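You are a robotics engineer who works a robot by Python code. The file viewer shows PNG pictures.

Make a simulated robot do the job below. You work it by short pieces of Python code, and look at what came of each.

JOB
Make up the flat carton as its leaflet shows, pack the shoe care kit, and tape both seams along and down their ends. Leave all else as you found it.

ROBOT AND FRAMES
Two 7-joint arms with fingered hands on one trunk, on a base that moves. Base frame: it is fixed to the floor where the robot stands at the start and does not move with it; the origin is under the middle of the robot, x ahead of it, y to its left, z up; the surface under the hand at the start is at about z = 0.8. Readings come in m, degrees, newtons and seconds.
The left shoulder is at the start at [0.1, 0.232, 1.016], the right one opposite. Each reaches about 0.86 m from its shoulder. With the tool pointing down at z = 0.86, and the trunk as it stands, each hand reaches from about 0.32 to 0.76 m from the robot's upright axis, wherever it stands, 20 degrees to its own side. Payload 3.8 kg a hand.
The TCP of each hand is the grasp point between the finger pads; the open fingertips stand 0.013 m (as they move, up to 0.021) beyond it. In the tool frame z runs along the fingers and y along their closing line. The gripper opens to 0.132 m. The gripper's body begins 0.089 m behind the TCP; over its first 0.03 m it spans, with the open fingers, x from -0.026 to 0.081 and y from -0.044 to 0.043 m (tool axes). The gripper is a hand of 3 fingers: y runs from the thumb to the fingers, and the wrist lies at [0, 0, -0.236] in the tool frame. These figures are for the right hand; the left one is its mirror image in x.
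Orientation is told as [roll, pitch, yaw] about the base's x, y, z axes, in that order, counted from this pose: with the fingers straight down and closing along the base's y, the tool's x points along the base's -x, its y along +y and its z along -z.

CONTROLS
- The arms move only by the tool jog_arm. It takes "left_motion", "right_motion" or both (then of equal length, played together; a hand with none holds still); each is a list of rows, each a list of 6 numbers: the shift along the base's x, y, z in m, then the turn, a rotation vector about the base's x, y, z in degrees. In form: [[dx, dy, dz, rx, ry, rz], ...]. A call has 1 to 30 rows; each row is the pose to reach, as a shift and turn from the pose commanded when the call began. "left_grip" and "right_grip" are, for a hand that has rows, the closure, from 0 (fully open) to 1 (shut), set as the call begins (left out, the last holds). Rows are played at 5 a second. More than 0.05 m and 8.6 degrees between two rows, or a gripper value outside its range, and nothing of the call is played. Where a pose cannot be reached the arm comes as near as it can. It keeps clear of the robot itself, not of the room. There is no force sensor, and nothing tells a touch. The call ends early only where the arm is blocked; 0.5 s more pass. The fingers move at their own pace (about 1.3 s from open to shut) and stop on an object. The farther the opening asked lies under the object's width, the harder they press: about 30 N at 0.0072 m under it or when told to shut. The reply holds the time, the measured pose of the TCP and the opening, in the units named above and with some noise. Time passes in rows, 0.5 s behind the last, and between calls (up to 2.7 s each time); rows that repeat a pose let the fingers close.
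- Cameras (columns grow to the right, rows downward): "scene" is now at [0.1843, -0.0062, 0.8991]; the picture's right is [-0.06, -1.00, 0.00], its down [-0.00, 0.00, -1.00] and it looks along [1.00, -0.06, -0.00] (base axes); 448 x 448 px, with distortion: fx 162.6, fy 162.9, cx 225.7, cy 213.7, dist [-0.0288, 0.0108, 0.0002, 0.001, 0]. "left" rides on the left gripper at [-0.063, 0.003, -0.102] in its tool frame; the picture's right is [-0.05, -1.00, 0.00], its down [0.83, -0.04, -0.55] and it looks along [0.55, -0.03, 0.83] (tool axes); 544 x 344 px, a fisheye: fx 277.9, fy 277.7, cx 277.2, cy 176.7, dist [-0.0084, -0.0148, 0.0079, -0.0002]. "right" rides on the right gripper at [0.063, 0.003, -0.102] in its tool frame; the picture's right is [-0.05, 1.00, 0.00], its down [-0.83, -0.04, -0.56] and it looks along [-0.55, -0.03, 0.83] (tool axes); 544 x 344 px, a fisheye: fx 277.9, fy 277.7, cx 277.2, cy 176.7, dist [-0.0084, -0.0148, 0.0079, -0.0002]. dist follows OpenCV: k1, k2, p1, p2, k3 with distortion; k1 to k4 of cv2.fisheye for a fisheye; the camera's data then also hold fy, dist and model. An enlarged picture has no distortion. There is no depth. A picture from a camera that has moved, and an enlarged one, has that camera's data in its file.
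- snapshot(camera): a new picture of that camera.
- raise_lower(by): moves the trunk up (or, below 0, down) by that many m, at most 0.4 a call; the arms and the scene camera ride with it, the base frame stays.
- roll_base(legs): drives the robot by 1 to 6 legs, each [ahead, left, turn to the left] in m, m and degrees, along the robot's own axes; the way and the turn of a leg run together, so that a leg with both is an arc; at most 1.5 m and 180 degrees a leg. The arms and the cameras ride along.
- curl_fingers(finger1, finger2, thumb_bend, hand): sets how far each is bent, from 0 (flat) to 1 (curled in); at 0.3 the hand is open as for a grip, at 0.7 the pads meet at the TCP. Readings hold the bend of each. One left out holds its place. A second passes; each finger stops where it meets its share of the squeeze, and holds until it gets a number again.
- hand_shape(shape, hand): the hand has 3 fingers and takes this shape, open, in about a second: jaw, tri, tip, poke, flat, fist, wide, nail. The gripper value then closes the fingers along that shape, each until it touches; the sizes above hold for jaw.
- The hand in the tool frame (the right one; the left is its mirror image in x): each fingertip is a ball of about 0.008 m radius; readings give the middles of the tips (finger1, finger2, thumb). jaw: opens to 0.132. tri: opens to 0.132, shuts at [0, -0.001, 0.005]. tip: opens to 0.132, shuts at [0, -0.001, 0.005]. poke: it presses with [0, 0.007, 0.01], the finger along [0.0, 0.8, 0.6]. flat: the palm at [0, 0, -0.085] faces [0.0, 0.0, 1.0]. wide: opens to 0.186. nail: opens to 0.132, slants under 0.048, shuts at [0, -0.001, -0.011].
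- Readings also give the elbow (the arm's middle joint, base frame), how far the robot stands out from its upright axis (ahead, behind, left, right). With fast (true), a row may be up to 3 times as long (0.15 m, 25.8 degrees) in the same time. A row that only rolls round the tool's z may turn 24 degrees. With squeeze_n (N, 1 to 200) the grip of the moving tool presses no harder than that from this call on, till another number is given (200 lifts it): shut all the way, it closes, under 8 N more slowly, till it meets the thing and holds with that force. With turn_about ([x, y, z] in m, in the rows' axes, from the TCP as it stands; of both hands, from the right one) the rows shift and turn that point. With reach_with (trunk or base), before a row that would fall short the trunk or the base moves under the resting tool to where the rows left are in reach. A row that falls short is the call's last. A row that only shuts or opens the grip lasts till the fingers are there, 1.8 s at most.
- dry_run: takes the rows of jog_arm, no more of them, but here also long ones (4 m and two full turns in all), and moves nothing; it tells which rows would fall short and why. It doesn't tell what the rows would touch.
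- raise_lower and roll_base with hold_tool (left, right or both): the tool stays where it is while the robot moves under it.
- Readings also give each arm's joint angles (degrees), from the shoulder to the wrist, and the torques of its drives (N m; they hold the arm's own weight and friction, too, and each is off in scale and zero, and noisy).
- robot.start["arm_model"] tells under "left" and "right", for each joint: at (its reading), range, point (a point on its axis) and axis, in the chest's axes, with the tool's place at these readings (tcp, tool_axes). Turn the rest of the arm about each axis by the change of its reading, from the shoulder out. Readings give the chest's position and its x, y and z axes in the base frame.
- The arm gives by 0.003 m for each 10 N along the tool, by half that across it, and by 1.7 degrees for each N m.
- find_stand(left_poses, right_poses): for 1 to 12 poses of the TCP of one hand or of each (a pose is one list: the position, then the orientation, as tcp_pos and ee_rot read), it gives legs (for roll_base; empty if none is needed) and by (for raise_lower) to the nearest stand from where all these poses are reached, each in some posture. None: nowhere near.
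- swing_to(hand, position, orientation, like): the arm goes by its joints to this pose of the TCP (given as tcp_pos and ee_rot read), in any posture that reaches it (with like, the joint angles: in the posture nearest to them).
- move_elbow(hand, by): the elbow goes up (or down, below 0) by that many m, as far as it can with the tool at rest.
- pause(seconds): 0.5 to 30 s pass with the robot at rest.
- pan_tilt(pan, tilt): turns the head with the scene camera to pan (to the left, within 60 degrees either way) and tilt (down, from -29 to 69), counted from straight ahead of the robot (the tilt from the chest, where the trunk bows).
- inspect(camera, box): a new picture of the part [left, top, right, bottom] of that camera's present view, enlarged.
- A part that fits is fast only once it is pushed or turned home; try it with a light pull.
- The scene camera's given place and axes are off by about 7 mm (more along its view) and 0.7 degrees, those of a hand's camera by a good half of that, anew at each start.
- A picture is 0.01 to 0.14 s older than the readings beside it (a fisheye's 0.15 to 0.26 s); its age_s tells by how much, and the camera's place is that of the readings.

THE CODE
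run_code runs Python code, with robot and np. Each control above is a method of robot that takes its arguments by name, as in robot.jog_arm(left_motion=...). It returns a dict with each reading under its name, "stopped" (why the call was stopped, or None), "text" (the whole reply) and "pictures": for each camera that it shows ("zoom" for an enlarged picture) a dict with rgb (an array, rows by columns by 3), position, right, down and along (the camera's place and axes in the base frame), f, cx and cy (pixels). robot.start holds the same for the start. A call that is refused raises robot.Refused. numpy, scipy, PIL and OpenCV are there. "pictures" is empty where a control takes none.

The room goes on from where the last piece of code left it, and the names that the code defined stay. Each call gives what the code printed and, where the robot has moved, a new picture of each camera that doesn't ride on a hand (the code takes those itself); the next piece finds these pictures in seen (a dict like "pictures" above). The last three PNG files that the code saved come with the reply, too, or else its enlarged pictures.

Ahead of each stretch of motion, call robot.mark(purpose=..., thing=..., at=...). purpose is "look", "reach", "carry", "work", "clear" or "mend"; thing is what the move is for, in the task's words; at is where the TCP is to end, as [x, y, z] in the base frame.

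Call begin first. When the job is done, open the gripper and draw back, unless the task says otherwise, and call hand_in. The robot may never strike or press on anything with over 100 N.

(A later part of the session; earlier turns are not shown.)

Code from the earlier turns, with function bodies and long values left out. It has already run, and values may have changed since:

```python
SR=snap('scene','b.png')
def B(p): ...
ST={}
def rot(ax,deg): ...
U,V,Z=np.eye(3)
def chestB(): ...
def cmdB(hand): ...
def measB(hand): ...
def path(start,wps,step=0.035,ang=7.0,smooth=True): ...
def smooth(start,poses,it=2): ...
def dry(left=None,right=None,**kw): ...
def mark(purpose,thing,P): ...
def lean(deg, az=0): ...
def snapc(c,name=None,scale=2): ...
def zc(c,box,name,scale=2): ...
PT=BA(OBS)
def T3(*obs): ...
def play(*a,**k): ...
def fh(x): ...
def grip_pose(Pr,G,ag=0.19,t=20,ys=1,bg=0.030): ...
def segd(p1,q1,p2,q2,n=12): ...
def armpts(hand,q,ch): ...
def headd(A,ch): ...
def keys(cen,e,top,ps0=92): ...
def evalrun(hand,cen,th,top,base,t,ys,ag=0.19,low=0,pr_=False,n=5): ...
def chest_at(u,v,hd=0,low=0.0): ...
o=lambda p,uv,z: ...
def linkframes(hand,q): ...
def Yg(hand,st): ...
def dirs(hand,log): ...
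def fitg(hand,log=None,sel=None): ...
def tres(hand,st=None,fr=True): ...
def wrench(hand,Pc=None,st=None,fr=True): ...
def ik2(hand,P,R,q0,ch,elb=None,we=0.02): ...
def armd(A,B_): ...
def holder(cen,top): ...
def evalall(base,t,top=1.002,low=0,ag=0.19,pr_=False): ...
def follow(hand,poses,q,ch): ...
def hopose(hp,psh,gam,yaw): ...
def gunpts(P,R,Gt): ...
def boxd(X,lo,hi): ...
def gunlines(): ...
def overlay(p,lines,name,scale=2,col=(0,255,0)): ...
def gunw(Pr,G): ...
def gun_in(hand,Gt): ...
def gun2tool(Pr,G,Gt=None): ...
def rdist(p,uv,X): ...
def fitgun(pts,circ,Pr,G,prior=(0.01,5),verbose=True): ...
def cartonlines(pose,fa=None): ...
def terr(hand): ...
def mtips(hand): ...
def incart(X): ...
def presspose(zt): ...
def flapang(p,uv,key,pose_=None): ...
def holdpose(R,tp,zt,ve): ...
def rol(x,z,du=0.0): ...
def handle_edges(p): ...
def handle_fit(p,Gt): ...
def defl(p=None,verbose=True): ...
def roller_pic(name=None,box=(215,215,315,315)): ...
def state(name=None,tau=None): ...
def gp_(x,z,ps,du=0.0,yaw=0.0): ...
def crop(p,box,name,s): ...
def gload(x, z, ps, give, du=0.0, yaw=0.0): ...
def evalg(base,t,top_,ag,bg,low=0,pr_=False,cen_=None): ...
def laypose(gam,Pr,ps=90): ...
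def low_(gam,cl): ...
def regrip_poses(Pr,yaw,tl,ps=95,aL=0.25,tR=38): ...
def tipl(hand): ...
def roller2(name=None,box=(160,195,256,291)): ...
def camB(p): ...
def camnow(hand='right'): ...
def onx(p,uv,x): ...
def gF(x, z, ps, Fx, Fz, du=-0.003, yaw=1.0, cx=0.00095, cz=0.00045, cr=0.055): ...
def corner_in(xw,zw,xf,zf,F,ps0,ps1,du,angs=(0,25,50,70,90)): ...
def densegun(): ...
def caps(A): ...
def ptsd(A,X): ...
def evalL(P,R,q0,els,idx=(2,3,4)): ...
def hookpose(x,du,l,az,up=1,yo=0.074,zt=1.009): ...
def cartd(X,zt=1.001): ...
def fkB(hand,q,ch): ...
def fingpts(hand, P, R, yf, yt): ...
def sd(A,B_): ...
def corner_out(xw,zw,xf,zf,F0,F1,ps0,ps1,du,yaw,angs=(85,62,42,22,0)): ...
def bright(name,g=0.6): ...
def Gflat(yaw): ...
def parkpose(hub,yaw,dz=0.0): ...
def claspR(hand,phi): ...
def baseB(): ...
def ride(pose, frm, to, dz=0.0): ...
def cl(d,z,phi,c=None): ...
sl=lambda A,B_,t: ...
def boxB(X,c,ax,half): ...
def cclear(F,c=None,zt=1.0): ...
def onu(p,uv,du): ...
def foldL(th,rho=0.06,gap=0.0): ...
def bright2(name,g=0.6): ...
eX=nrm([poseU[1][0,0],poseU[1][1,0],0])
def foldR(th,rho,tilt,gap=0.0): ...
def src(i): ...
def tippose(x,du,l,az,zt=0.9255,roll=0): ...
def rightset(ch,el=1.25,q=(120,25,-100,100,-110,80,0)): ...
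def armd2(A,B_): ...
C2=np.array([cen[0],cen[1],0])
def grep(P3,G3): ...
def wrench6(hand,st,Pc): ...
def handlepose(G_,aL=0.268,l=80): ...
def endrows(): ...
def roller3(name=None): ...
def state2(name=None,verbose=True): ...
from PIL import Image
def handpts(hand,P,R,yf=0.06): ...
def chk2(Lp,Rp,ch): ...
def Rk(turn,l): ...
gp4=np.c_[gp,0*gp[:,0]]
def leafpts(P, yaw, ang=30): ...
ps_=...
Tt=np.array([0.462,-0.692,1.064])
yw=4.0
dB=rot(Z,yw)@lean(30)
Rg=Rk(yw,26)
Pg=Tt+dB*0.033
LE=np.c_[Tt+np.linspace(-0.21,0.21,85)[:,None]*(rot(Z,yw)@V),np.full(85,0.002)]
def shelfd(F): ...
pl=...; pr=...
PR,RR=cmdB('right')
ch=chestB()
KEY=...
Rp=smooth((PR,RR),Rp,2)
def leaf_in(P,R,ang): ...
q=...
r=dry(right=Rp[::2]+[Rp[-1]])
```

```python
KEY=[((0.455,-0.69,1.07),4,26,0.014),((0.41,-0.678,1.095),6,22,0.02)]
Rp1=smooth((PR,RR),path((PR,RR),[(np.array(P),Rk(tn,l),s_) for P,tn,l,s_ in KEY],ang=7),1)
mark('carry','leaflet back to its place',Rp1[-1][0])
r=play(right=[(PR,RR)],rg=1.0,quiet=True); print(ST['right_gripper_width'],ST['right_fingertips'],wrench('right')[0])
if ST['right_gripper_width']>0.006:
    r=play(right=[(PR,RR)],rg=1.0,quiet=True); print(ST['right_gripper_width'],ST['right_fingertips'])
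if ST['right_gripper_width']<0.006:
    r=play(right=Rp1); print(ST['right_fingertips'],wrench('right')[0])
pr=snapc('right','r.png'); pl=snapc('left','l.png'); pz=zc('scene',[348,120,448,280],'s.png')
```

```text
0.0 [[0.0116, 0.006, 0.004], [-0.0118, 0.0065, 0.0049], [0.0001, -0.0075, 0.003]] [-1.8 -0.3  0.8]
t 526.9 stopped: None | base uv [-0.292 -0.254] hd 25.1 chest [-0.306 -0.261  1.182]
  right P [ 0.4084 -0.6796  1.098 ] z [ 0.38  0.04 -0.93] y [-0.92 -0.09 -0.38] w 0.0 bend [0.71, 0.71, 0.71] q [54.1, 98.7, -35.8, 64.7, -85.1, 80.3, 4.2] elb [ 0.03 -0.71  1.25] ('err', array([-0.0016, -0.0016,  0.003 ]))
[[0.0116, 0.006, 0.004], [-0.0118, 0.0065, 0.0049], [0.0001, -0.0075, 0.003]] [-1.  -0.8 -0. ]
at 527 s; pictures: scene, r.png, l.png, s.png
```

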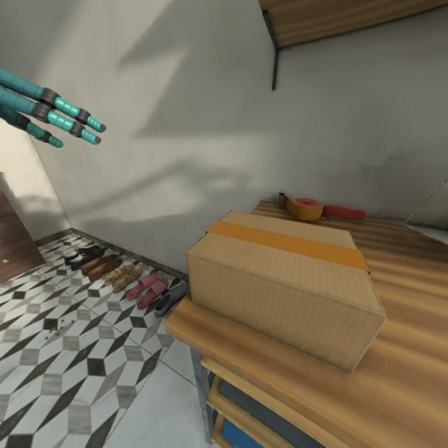

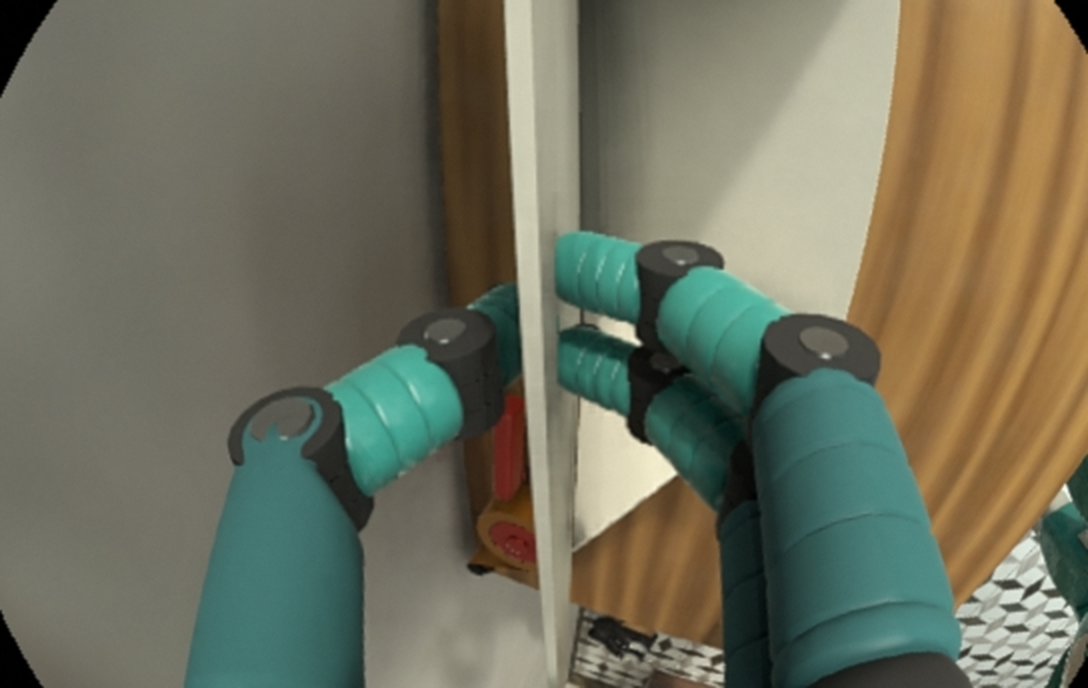

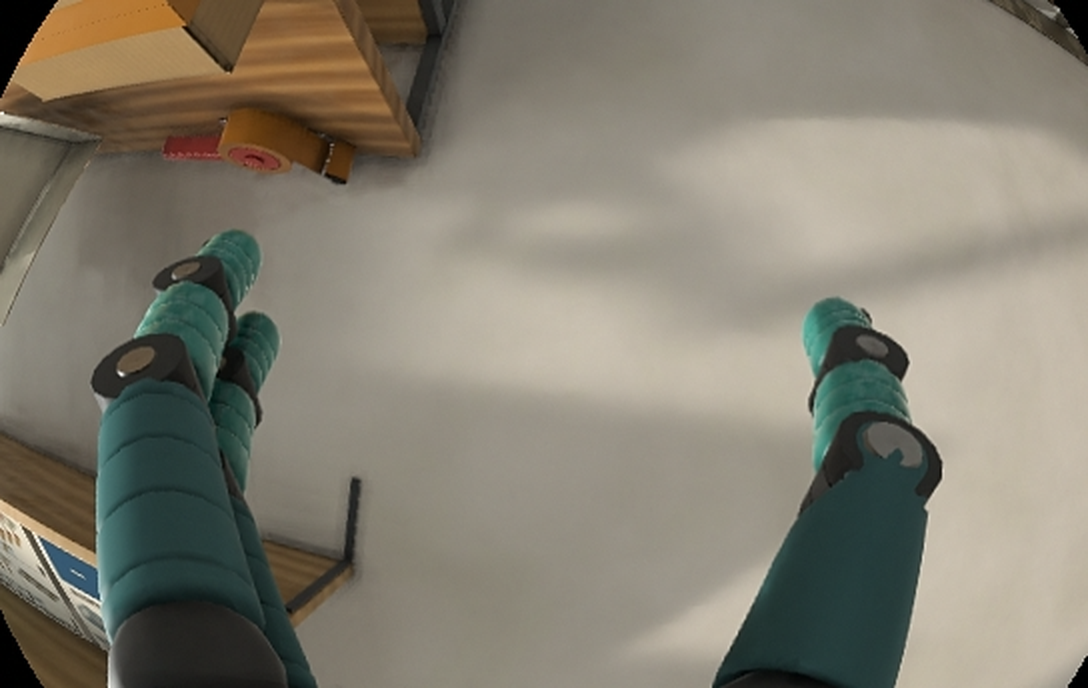

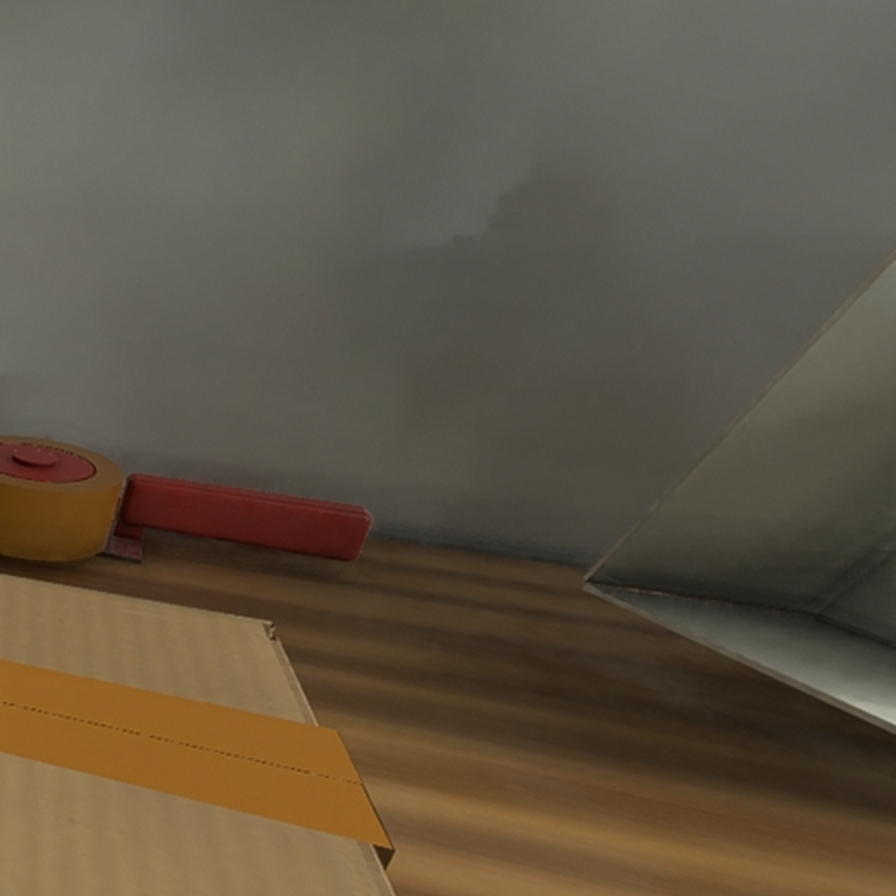

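```python
X,e=T3((pz,(584,586)),(pl,(103,140))); Pm,Rm=measB('right'); d=rot(Z,-6)@(X-Pm); print(X,e,d.round(3),'hang',np.degrees(np.arctan2(d[0],-d[2])).round(1))
PR,RR=cmdB('right')
KEY=[((0.335,-0.645,1.098),35,18,0.03),((0.29,-0.62,1.098),90,16,0.03),((0.23,-0.58,1.098),145,16,0.03),((0.165,-0.535,1.092),174,16,0.025),((0.145,-0.52,1.086),180,16,0.014)]
Rp=smooth((PR,RR),path((PR,RR),[(np.array(P),Rk(tn,l),s_) for P,tn,l,s_ in KEY],ang=7),2); print(len(Rp))
r=dry(right=Rp)
if 'every row is in reach' in r['text'] and X[2]>0.815:
    mark('carry','leaflet back to its place',Rp[-1][0])
    r=play(right=Rp); print(ST['right_fingertips'],wrench('right')[0])
    pr=snapc('right','r.png'); pl=snapc('left','l.png'); ps_=snapc('scene','s.png')
```

```text
[ 0.4806 -0.4609  0.8477] 0.0006 [ 0.095  0.21  -0.25 ] hang 20.7
28
every row is in reach
right fingertips at the last pose, as now bent (base frame): [[0.541, -0.298, 1.083], [0.543, -0.322, 1.082], [0.529, -0.311, 1.088]]
t 532.9 stopped: None | base uv [-0.292 -0.254] hd 25.1 chest [-0.306 -0.261  1.182]
  right P [ 0.1412 -0.5186  1.0877] z [-0.28  0.01 -0.96] y [ 0.96  0.   -0.28] w 0.0 bend [0.71, 0.71, 0.71] q [44.6, 108.6, -26.5, 109.4, -56.8, 103.5, -129.9] elb [-0.01 -0.72  1.29] ('err', array([-0.0038,  0.0014,  0.0017]))
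[[0.0116, 0.006, 0.004], [-0.0118, 0.0065, 0.0049], [0.0001, -0.0075, 0.003]] [ 0.5 -0.4 -1.6]
at 533 s; pictures: scene, r.png, l.png, s.png
```

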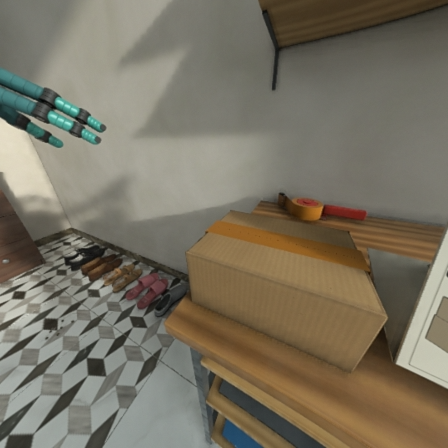

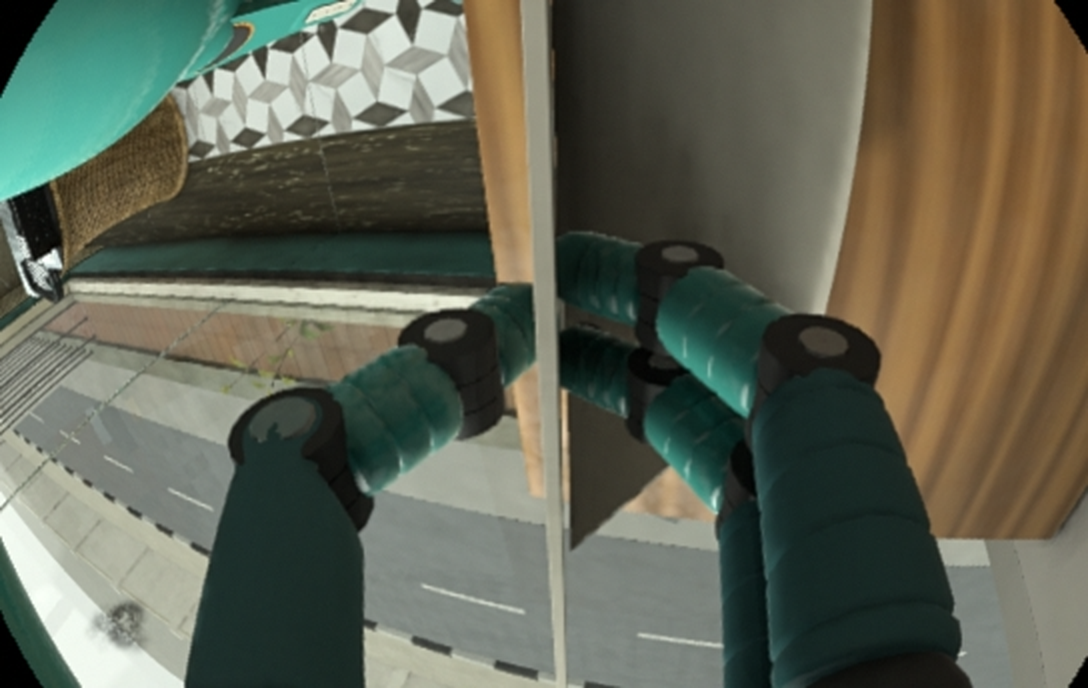

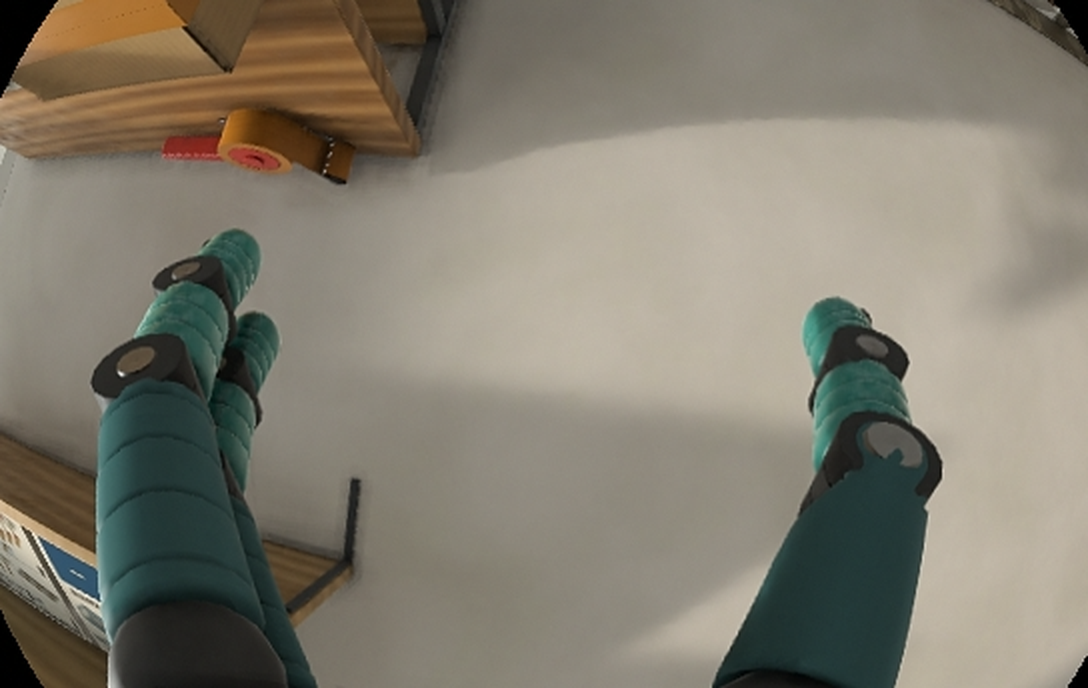

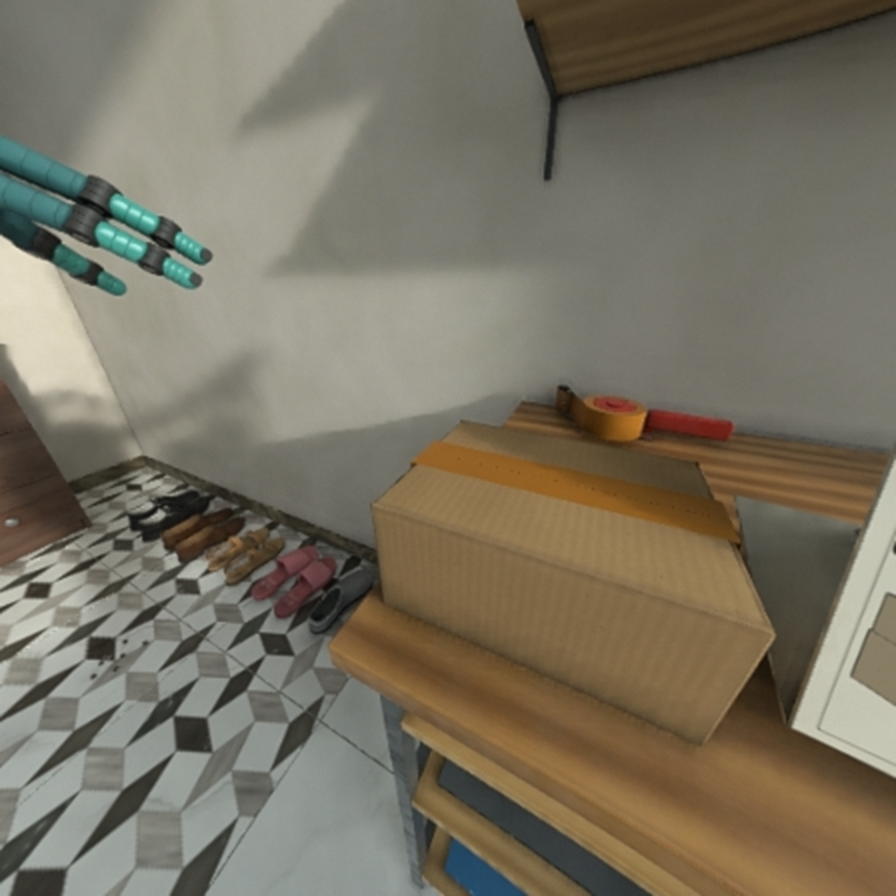

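```python
Pm,Rm=measB('right')
def onv(p,uv,v):
    a=o(p,uv,0.8); c=B(p['position']); return c+(a-c)*(v-c[1])/(a[1]-c[1])
for v in(-0.30,-0.309,-0.318):
    X=onv(ps_,(790,727),v); Xb=onv(ps_,(736,496),v); d=X-Pm; print(v,X.round(3),'len',np.hypot(d[0],d[2]).round(3),'hang',np.degrees(np.arctan2(-d[0],-d[2])).round(1),Xb.round(3),np.linalg.norm(Xb-X).round(3))
PR,RR=cmdB('right')
fe=np.array([0.051,-0.499,0.803]); Lg=0.2675
def onarc(a,dz=0): return fe+Lg*np.array([np.sin(np.radians(a)),0,np.cos(np.radians(a))])+Z*dz
Rp=path((PR,RR),[(onarc(22,0.012)+V*-0.004,Rk(180,21),0.012),(onarc(26,0.002),Rk(180,24),0.01),(onarc(30,0.0),Rk(180,27),0.01)],ang=4); Rp=smooth((PR,RR),Rp,1)
print([P.round(3).tolist() for P,R in Rp])
r=dry(right=Rp)
```

```text
-0.3 [ 0.061 -0.3    0.84 ] len 0.26 hang 17.9 [ 0.222 -0.3    0.891] 0.169
-0.309 [ 0.072 -0.309  0.824] len 0.272 hang 14.6 [ 0.244 -0.309  0.879] 0.18
-0.318 [ 0.084 -0.318  0.809] len 0.285 hang 11.7 [ 0.266 -0.318  0.867] 0.192
[[0.147, -0.514, 1.078], [0.149, -0.509, 1.071], [0.152, -0.504, 1.063], [0.157, -0.502, 1.057], [0.163, -0.5, 1.051], [0.169, -0.499, 1.046], [0.177, -0.499, 1.04], [0.185, -0.499, 1.035]]
every row is in reach
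right fingertips at the last pose, as now bent (base frame): [[0.576, -0.272, 1.031], [0.578, -0.296, 1.03], [0.566, -0.286, 1.038]]
at 533 s; pictures: scene
```

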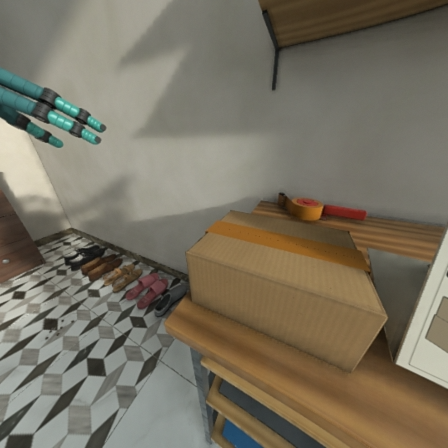

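```python
mark('carry','leaflet back to its place',Rp[-1][0])
r=play(right=Rp); print(ST['right_fingertips'],wrench('right')[0])
pr=snapc('right','r.png'); ps_=snapc('scene','s.png'); pz=zc('scene',[328,220,448,400],'sz.png')
```

```text
t 535.0 stopped: None | base uv [-0.292 -0.254] hd 25.1 chest [-0.308 -0.26   1.181]
  right P [ 0.1832 -0.4982  1.0387] z [-0.46  0.   -0.89] y [ 0.89 -0.01 -0.46] w 0.0 bend [0.71, 0.71, 0.71] q [57.6, 90.2, -41.8, 93.7, -63.6, 113.4, -129.9] elb [ 0.06 -0.69  1.22] ('err', array([-0.0016,  0.0008,  0.004 ]))
[[0.0116, 0.006, 0.004], [-0.0118, 0.0065, 0.0049], [0.0001, -0.0075, 0.003]] [0.8 0.2 0.3]
at 535 s; pictures: scene, r.png, s.png, sz.png
```

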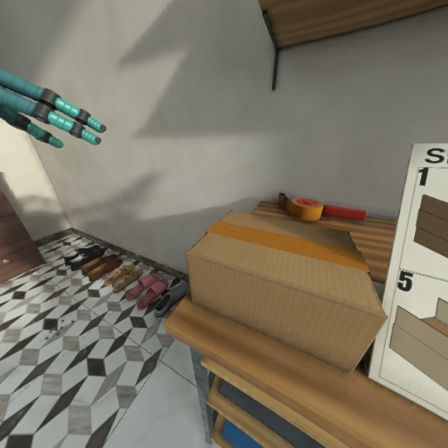

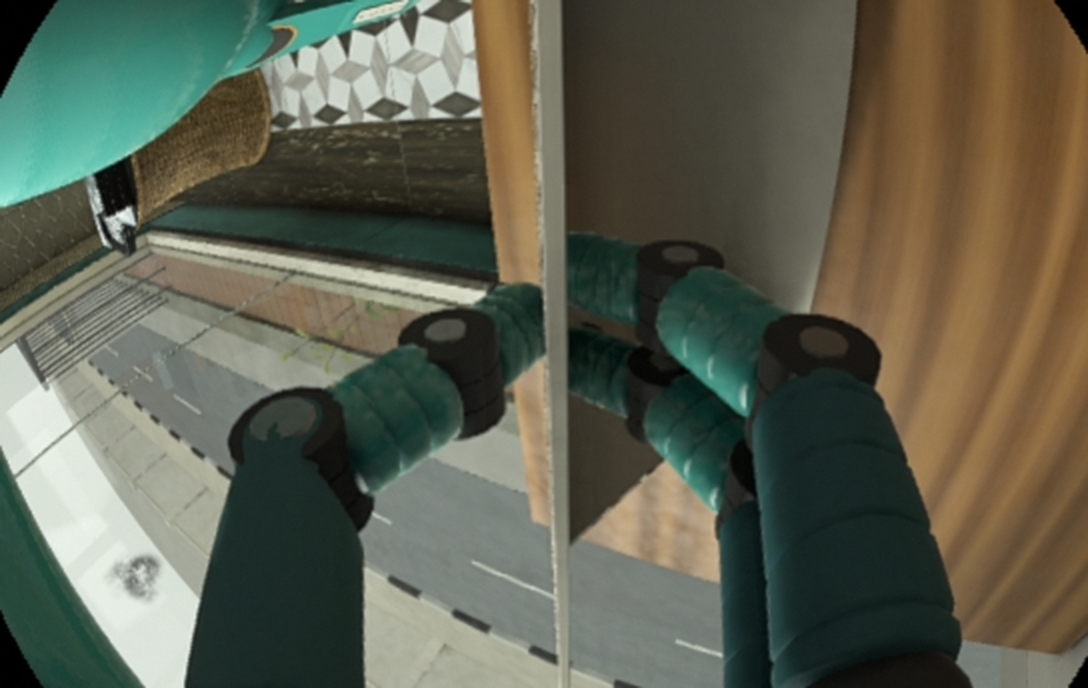

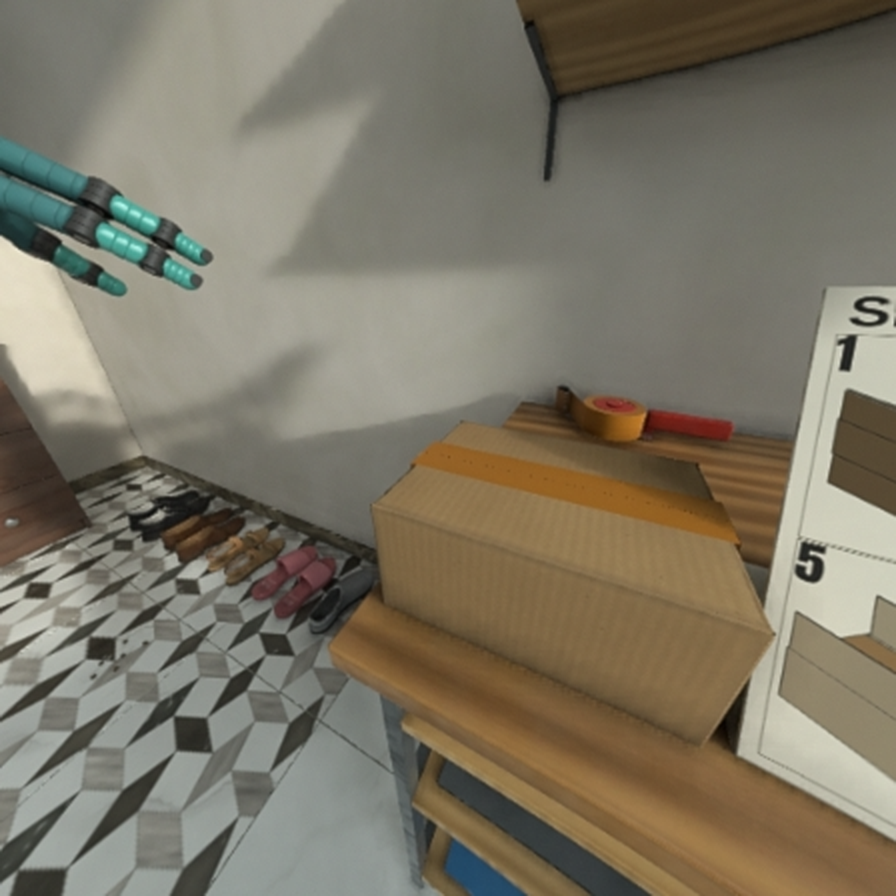

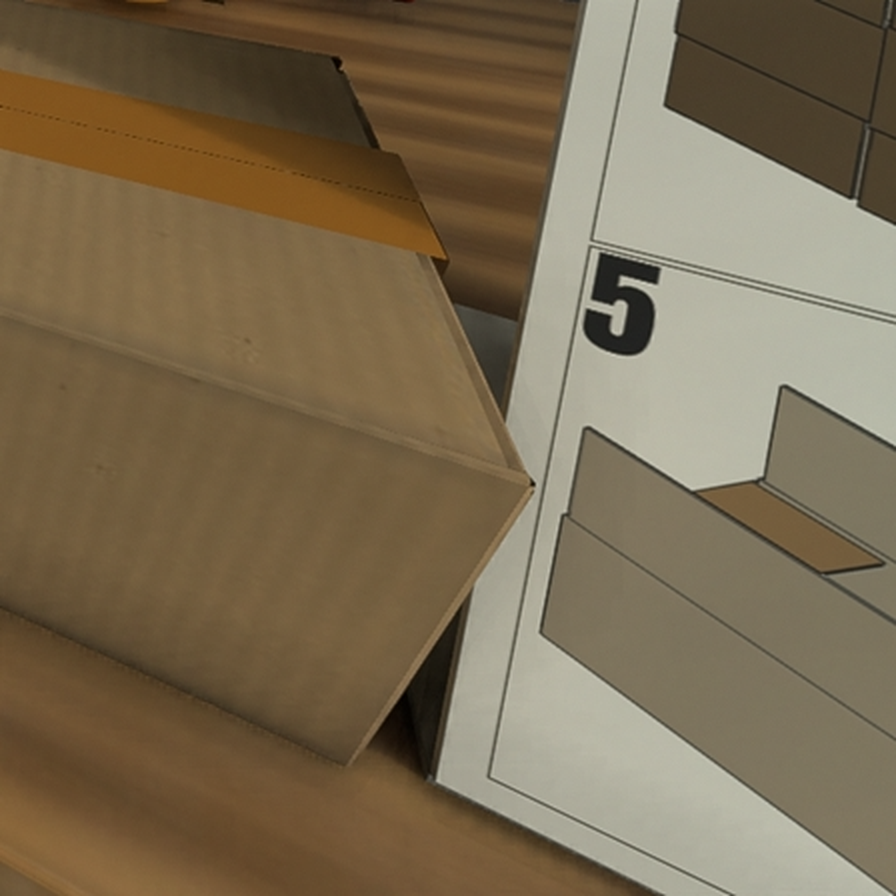

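```python
X=o(ps_,(738,755),0.801); print('front left',X.round(3),'carton',o(ps_,(702,745),0.8).round(3),'top left',onv(ps_,(825,288),X[1]).round(3), 'front edge',o(ps_,(894,846),0.801).round(3))
import os,glob
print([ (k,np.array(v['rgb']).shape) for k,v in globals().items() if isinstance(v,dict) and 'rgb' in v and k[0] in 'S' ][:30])
im=Image.fromarray(np.array(SR['rgb']).astype('uint8')); im.resize((im.width*2,im.height*2),Image.LANCZOS).save('a.png')
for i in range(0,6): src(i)
```

```text
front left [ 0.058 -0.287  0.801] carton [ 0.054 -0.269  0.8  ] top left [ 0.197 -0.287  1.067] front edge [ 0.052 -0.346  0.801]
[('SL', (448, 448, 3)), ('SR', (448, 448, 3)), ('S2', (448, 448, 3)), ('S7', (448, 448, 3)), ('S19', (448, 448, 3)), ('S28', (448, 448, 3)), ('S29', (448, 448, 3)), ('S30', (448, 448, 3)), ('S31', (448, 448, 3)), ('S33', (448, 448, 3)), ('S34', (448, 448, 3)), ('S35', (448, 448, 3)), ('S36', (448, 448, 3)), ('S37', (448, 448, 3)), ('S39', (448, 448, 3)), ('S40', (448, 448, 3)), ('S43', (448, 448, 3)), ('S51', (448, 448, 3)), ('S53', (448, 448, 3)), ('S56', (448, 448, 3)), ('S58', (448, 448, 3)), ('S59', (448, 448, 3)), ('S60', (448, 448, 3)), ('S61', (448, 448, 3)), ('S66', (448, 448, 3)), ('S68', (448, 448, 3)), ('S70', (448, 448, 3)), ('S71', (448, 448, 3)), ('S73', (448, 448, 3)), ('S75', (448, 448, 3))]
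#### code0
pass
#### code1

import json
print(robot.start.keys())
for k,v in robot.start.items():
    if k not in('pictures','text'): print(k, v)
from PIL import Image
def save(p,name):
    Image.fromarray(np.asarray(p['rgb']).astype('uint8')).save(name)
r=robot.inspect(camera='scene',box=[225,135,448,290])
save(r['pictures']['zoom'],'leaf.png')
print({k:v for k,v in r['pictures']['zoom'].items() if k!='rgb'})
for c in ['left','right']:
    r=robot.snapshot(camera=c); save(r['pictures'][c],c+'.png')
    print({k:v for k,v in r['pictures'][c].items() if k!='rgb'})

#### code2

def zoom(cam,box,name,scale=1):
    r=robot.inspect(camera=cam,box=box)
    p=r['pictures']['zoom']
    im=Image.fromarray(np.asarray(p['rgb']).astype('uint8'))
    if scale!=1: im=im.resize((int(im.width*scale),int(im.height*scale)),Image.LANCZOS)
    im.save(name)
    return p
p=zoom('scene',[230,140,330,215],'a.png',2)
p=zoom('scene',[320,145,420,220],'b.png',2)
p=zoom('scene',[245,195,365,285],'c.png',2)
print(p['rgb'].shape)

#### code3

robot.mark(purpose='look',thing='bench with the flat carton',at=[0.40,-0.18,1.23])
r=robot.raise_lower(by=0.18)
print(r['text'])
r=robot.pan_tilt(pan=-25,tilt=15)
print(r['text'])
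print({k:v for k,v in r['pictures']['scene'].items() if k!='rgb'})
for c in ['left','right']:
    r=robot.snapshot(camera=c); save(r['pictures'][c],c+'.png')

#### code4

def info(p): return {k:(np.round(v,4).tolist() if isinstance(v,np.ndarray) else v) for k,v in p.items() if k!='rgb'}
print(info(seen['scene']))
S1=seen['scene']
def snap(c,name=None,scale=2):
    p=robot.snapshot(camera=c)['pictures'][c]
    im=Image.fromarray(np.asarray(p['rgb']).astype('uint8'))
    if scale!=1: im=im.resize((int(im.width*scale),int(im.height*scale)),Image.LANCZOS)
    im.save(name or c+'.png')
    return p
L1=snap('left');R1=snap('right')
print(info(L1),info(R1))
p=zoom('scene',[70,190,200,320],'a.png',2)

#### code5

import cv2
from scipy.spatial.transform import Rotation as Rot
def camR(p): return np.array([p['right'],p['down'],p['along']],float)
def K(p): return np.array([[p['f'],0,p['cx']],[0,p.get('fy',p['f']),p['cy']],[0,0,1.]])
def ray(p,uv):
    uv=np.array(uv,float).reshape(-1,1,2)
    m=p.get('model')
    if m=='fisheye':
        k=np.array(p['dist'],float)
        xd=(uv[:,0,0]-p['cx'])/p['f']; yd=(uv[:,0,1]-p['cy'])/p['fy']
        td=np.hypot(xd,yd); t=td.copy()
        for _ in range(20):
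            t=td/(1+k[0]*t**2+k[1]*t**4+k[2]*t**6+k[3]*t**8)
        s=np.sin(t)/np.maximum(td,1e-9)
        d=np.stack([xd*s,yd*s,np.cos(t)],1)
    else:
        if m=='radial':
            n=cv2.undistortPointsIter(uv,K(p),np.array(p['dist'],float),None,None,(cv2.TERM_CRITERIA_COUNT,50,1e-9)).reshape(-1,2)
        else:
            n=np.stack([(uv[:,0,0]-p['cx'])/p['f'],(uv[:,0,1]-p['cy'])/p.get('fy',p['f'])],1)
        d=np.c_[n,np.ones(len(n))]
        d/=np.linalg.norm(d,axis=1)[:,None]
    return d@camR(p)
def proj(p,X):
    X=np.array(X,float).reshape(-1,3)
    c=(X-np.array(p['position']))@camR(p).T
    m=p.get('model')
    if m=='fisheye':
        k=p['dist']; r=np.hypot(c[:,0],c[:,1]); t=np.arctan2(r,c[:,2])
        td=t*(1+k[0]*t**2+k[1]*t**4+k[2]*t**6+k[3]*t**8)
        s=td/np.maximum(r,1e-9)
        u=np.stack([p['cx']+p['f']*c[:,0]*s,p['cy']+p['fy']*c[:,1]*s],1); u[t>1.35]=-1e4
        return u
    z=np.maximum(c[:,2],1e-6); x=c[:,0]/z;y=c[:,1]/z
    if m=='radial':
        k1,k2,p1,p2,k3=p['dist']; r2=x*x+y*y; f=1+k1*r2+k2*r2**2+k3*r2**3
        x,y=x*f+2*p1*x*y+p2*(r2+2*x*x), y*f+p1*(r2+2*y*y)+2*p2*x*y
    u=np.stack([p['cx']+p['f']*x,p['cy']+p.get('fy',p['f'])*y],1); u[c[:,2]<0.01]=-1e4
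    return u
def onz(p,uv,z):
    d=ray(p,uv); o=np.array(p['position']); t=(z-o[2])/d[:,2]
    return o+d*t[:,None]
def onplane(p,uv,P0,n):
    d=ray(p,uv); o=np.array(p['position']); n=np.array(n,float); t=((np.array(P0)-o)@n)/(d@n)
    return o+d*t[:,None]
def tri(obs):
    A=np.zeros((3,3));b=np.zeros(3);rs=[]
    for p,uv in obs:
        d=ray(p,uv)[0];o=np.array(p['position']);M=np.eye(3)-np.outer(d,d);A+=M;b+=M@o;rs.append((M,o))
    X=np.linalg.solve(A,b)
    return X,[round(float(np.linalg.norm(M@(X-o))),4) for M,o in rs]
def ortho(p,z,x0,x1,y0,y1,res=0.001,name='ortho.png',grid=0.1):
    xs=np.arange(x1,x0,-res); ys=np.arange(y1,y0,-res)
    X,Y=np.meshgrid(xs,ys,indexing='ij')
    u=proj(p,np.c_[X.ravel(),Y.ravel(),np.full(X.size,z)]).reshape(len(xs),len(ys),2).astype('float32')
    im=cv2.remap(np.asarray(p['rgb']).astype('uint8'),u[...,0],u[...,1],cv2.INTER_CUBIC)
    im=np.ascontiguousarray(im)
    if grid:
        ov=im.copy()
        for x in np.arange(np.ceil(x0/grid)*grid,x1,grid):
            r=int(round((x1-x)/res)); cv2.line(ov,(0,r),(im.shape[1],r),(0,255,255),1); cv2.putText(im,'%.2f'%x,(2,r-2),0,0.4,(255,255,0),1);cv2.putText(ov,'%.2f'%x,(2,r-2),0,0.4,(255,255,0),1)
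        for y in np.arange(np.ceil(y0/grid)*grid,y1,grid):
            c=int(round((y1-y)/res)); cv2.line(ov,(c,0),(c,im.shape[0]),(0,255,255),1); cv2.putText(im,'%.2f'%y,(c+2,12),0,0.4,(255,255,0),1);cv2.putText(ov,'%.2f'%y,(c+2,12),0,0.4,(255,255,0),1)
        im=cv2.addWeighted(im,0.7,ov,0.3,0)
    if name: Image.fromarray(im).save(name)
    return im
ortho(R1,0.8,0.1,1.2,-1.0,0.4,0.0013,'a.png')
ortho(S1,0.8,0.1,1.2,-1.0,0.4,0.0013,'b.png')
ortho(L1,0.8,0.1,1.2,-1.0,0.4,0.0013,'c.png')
at 535 s; pictures: a.png
```

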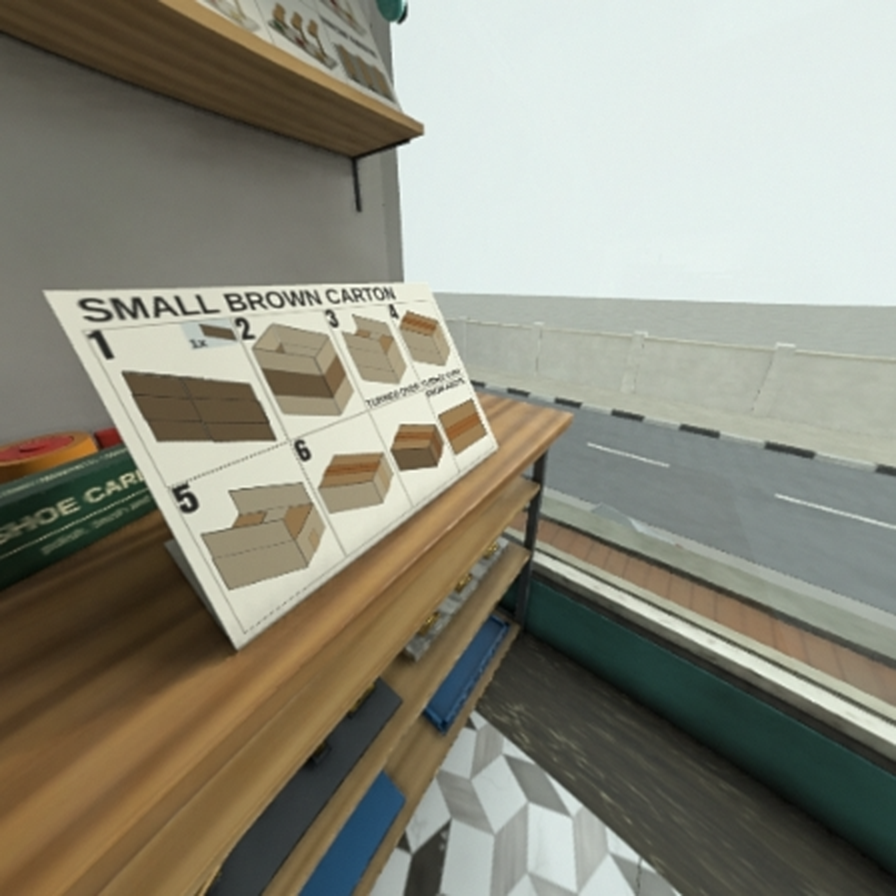

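```python
PR,RR=cmdB('right')
Rp=path((PR,RR),[(PR+np.array([0.024,0,0.055]),Rk(180,21),0.02),(np.array([0.19,-0.505,1.135]),Rk(180,12),0.03),(np.array([0.09,-0.55,1.17]),Rk(180,-5),0.04)],ang=7); Rp=smooth((PR,RR),Rp,1)
LE=np.c_[np.array([0.207,-0.497,1.064])+np.linspace(-0.21,0.21,85)[:,None]*V,np.full(85,0.002)]
print([round(float(sd(fingpts('right',P,R,0.05,0.05),LE)),3) for P,R in Rp])
r=dry(right=Rp)
if 'every row is in reach' in r['text']:
    mark('clear','leaflet',Rp[-1][0])
    r=play(right=[(PR,RR)],rg=0.4,quiet=True); print(ST['right_gripper_width'])
    r=play(right=Rp,rg=0.2)
    pr=snapc('right','r.png'); ps_=snapc('scene','s.png'); pl=snapc('left','l.png')
```

```text
[0.035, 0.033, 0.032, 0.033, 0.039, 0.049, 0.062, 0.085, 0.115]
every row is in reach
right fingertips at the last pose, as now bent (base frame): [[0.492, -0.335, 1.169], [0.494, -0.358, 1.168], [0.479, -0.348, 1.169]]
0.0782
t 539.4 stopped: None | base uv [-0.292 -0.254] hd 25.1 chest [-0.308 -0.26   1.182]
  right P [ 0.0877 -0.551   1.1764] z [ 0.09  0.01 -1.  ] y [ 1.   -0.    0.09] w 0.1039 bend [0.38, 0.38, 0.39] q [77.8, 134.6, -45.4, 125.7, -53.0, 96.7, -133.9] elb [-0.15 -0.75  1.34] ('err', array([-0.0023, -0.001 ,  0.0064]))
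at 539 s; pictures: scene, r.png, s.png, l.png
```

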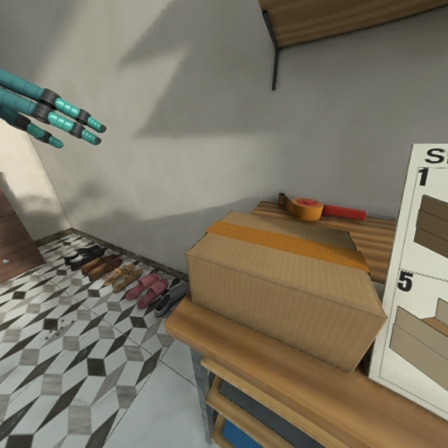

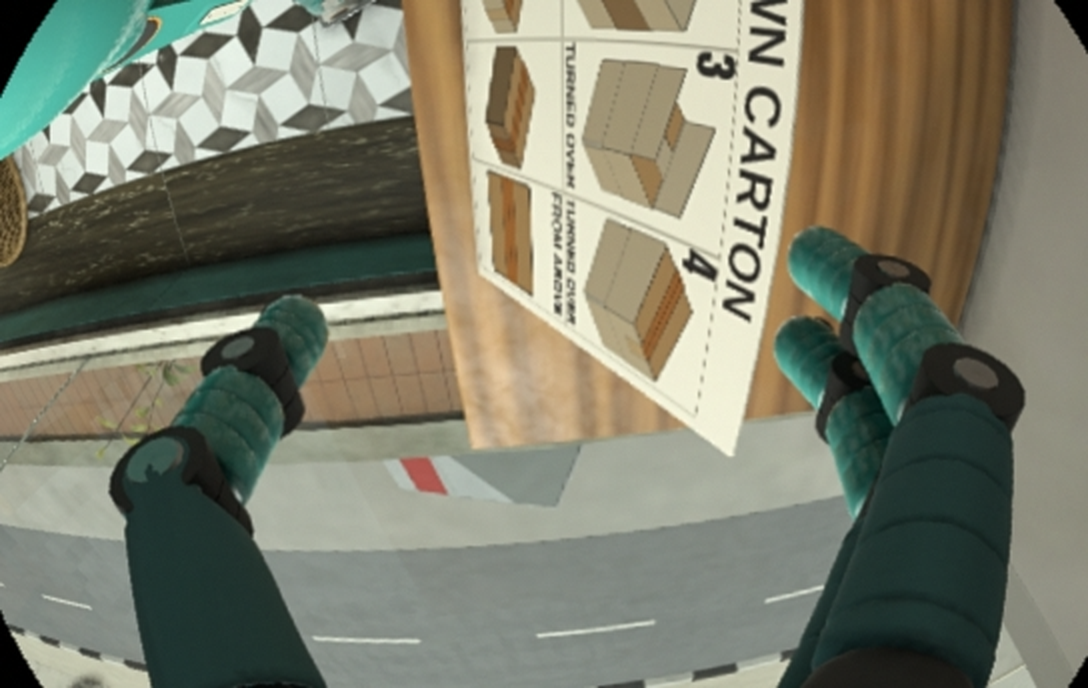

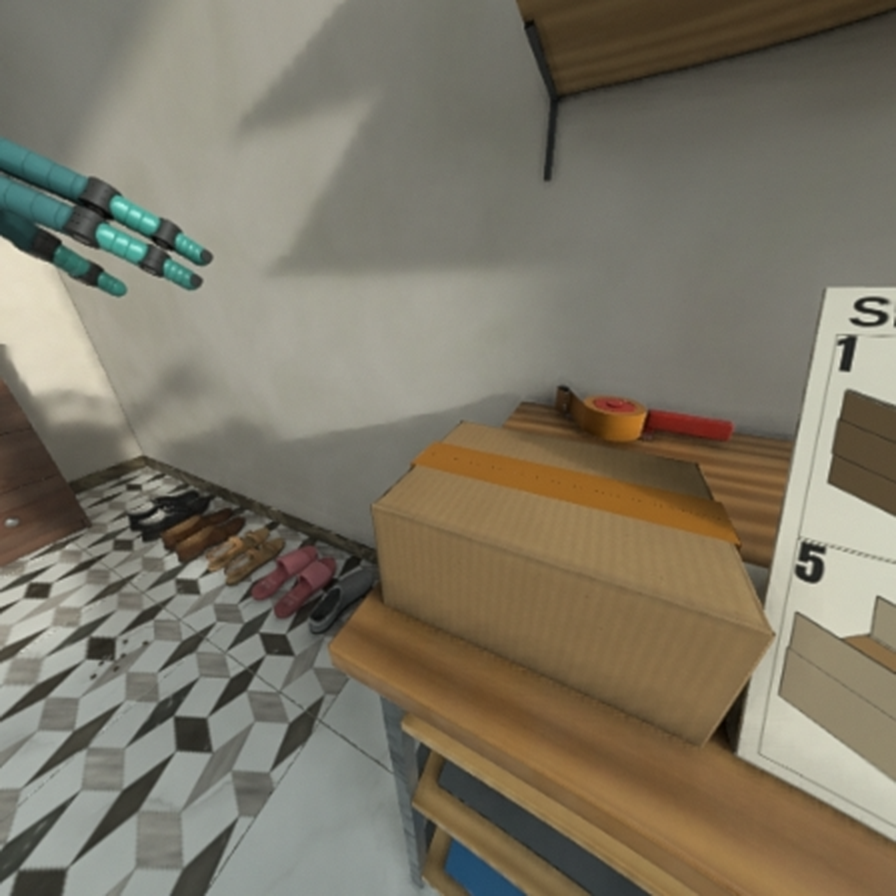

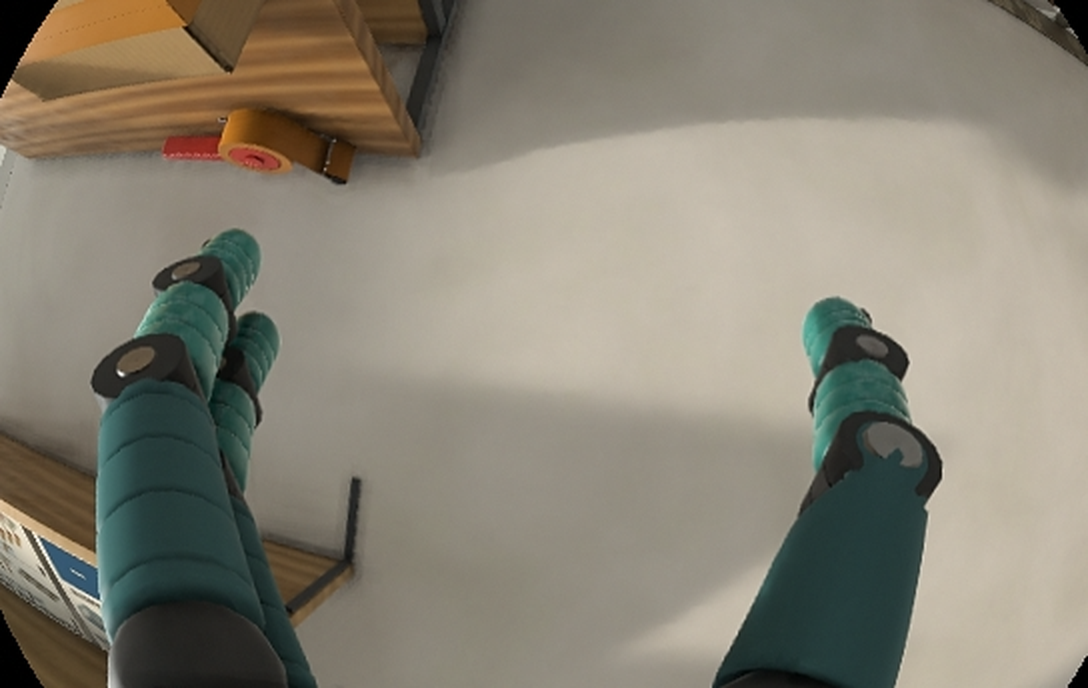

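```python
print('leaflet front right',o(pr,(479,272),0.801).round(3),'top right',o(pr,(733,456),1.065).round(3),'was',PT['lTR'].round(3),'front left',o(ps_,(738,755),0.801).round(3),'bench corner',o(pr,(473,447),0.8).round(3))
print('hub',T3((pl,(254,159)),(ps_,(617,404))))
pz=zc('scene',[175,185,400,385],'a.png'); plz=zc('left',[0,0,220,110],'b.png')
print(ST['left_gripper_width'],ST['right_gripper_width'],wrench('left')[0],wrench('right')[0])
```

```text
leaflet front right [ 0.037 -0.706  0.801] top right [ 0.19  -0.713  1.065] was [ 0.199 -0.681  1.066] front left [ 0.058 -0.287  0.801] bench corner [ 0.    -0.924  0.8  ]
hub (array([ 0.5466, -0.2056,  0.8549]), 0.0008)
0.1297 0.1039 [ 1.5  0.9 -1.7] [ 0.6 -0.4  0.9]
at 539 s; pictures: a.png, b.png
```

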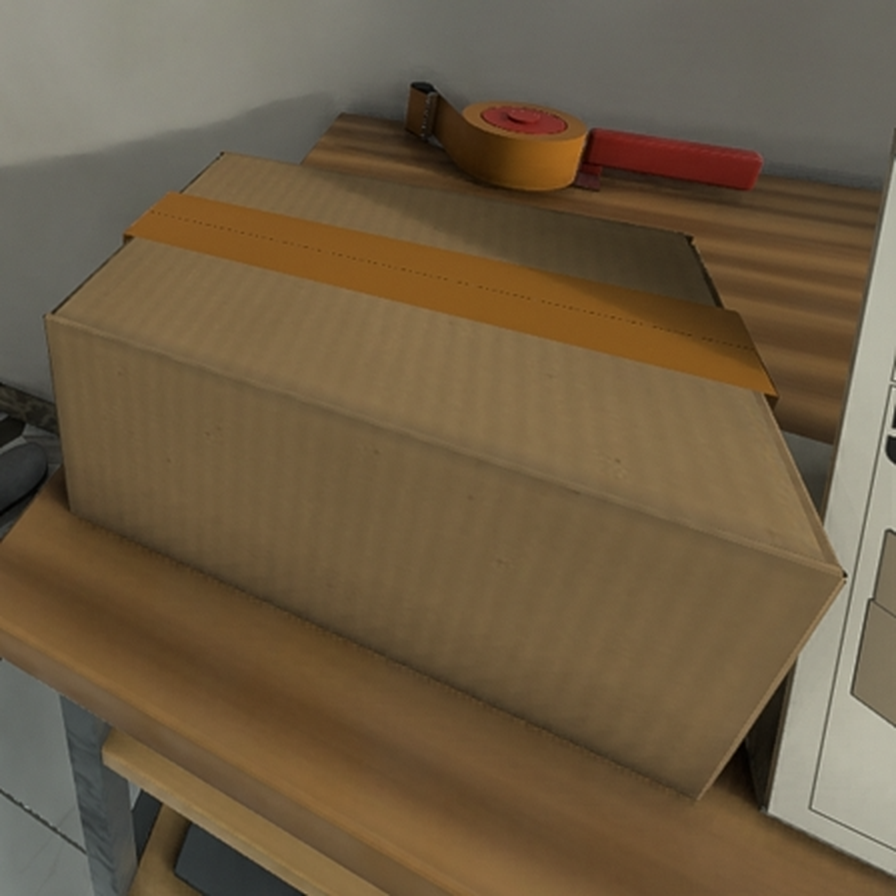

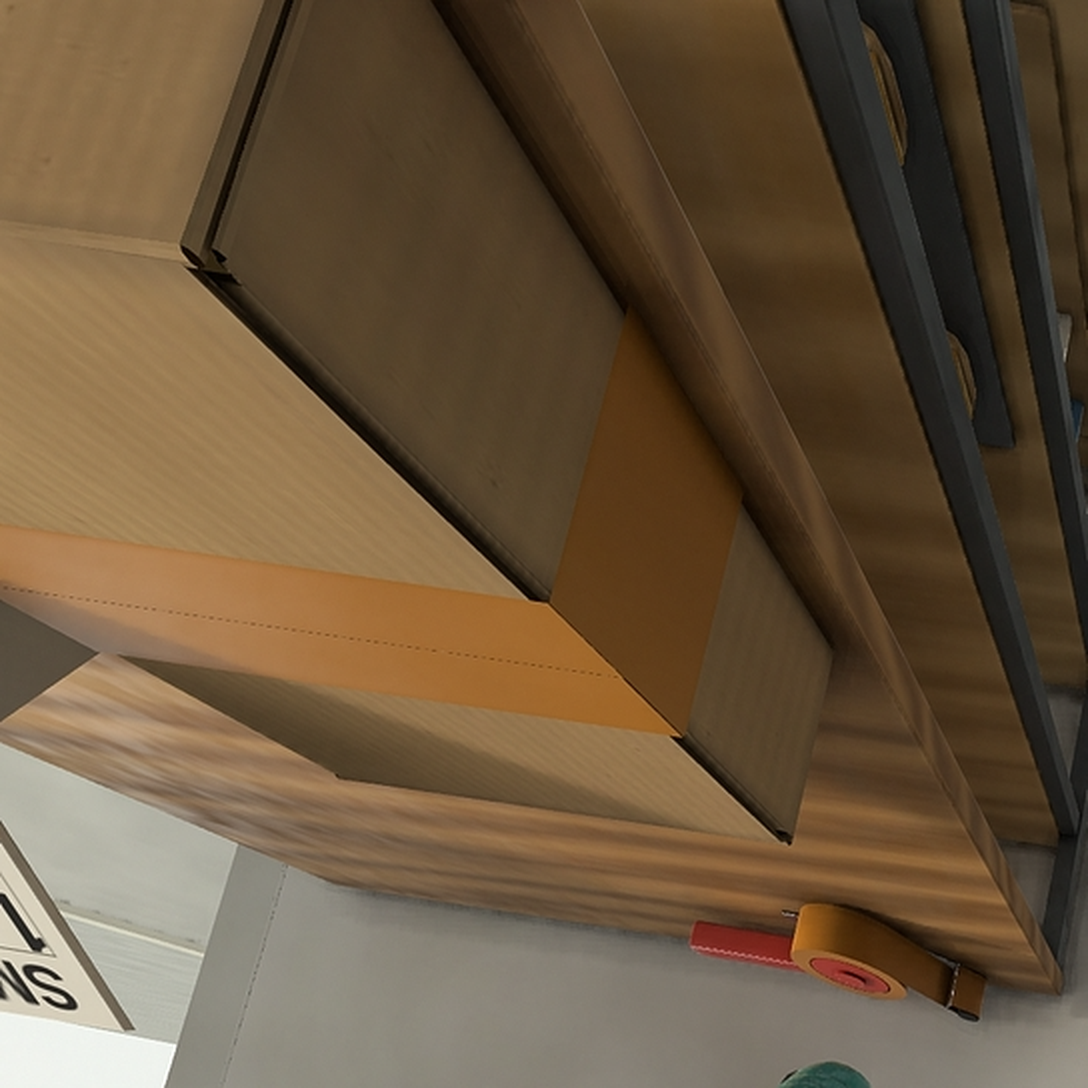

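Request:
hand_in()

```text
Handed in.
```

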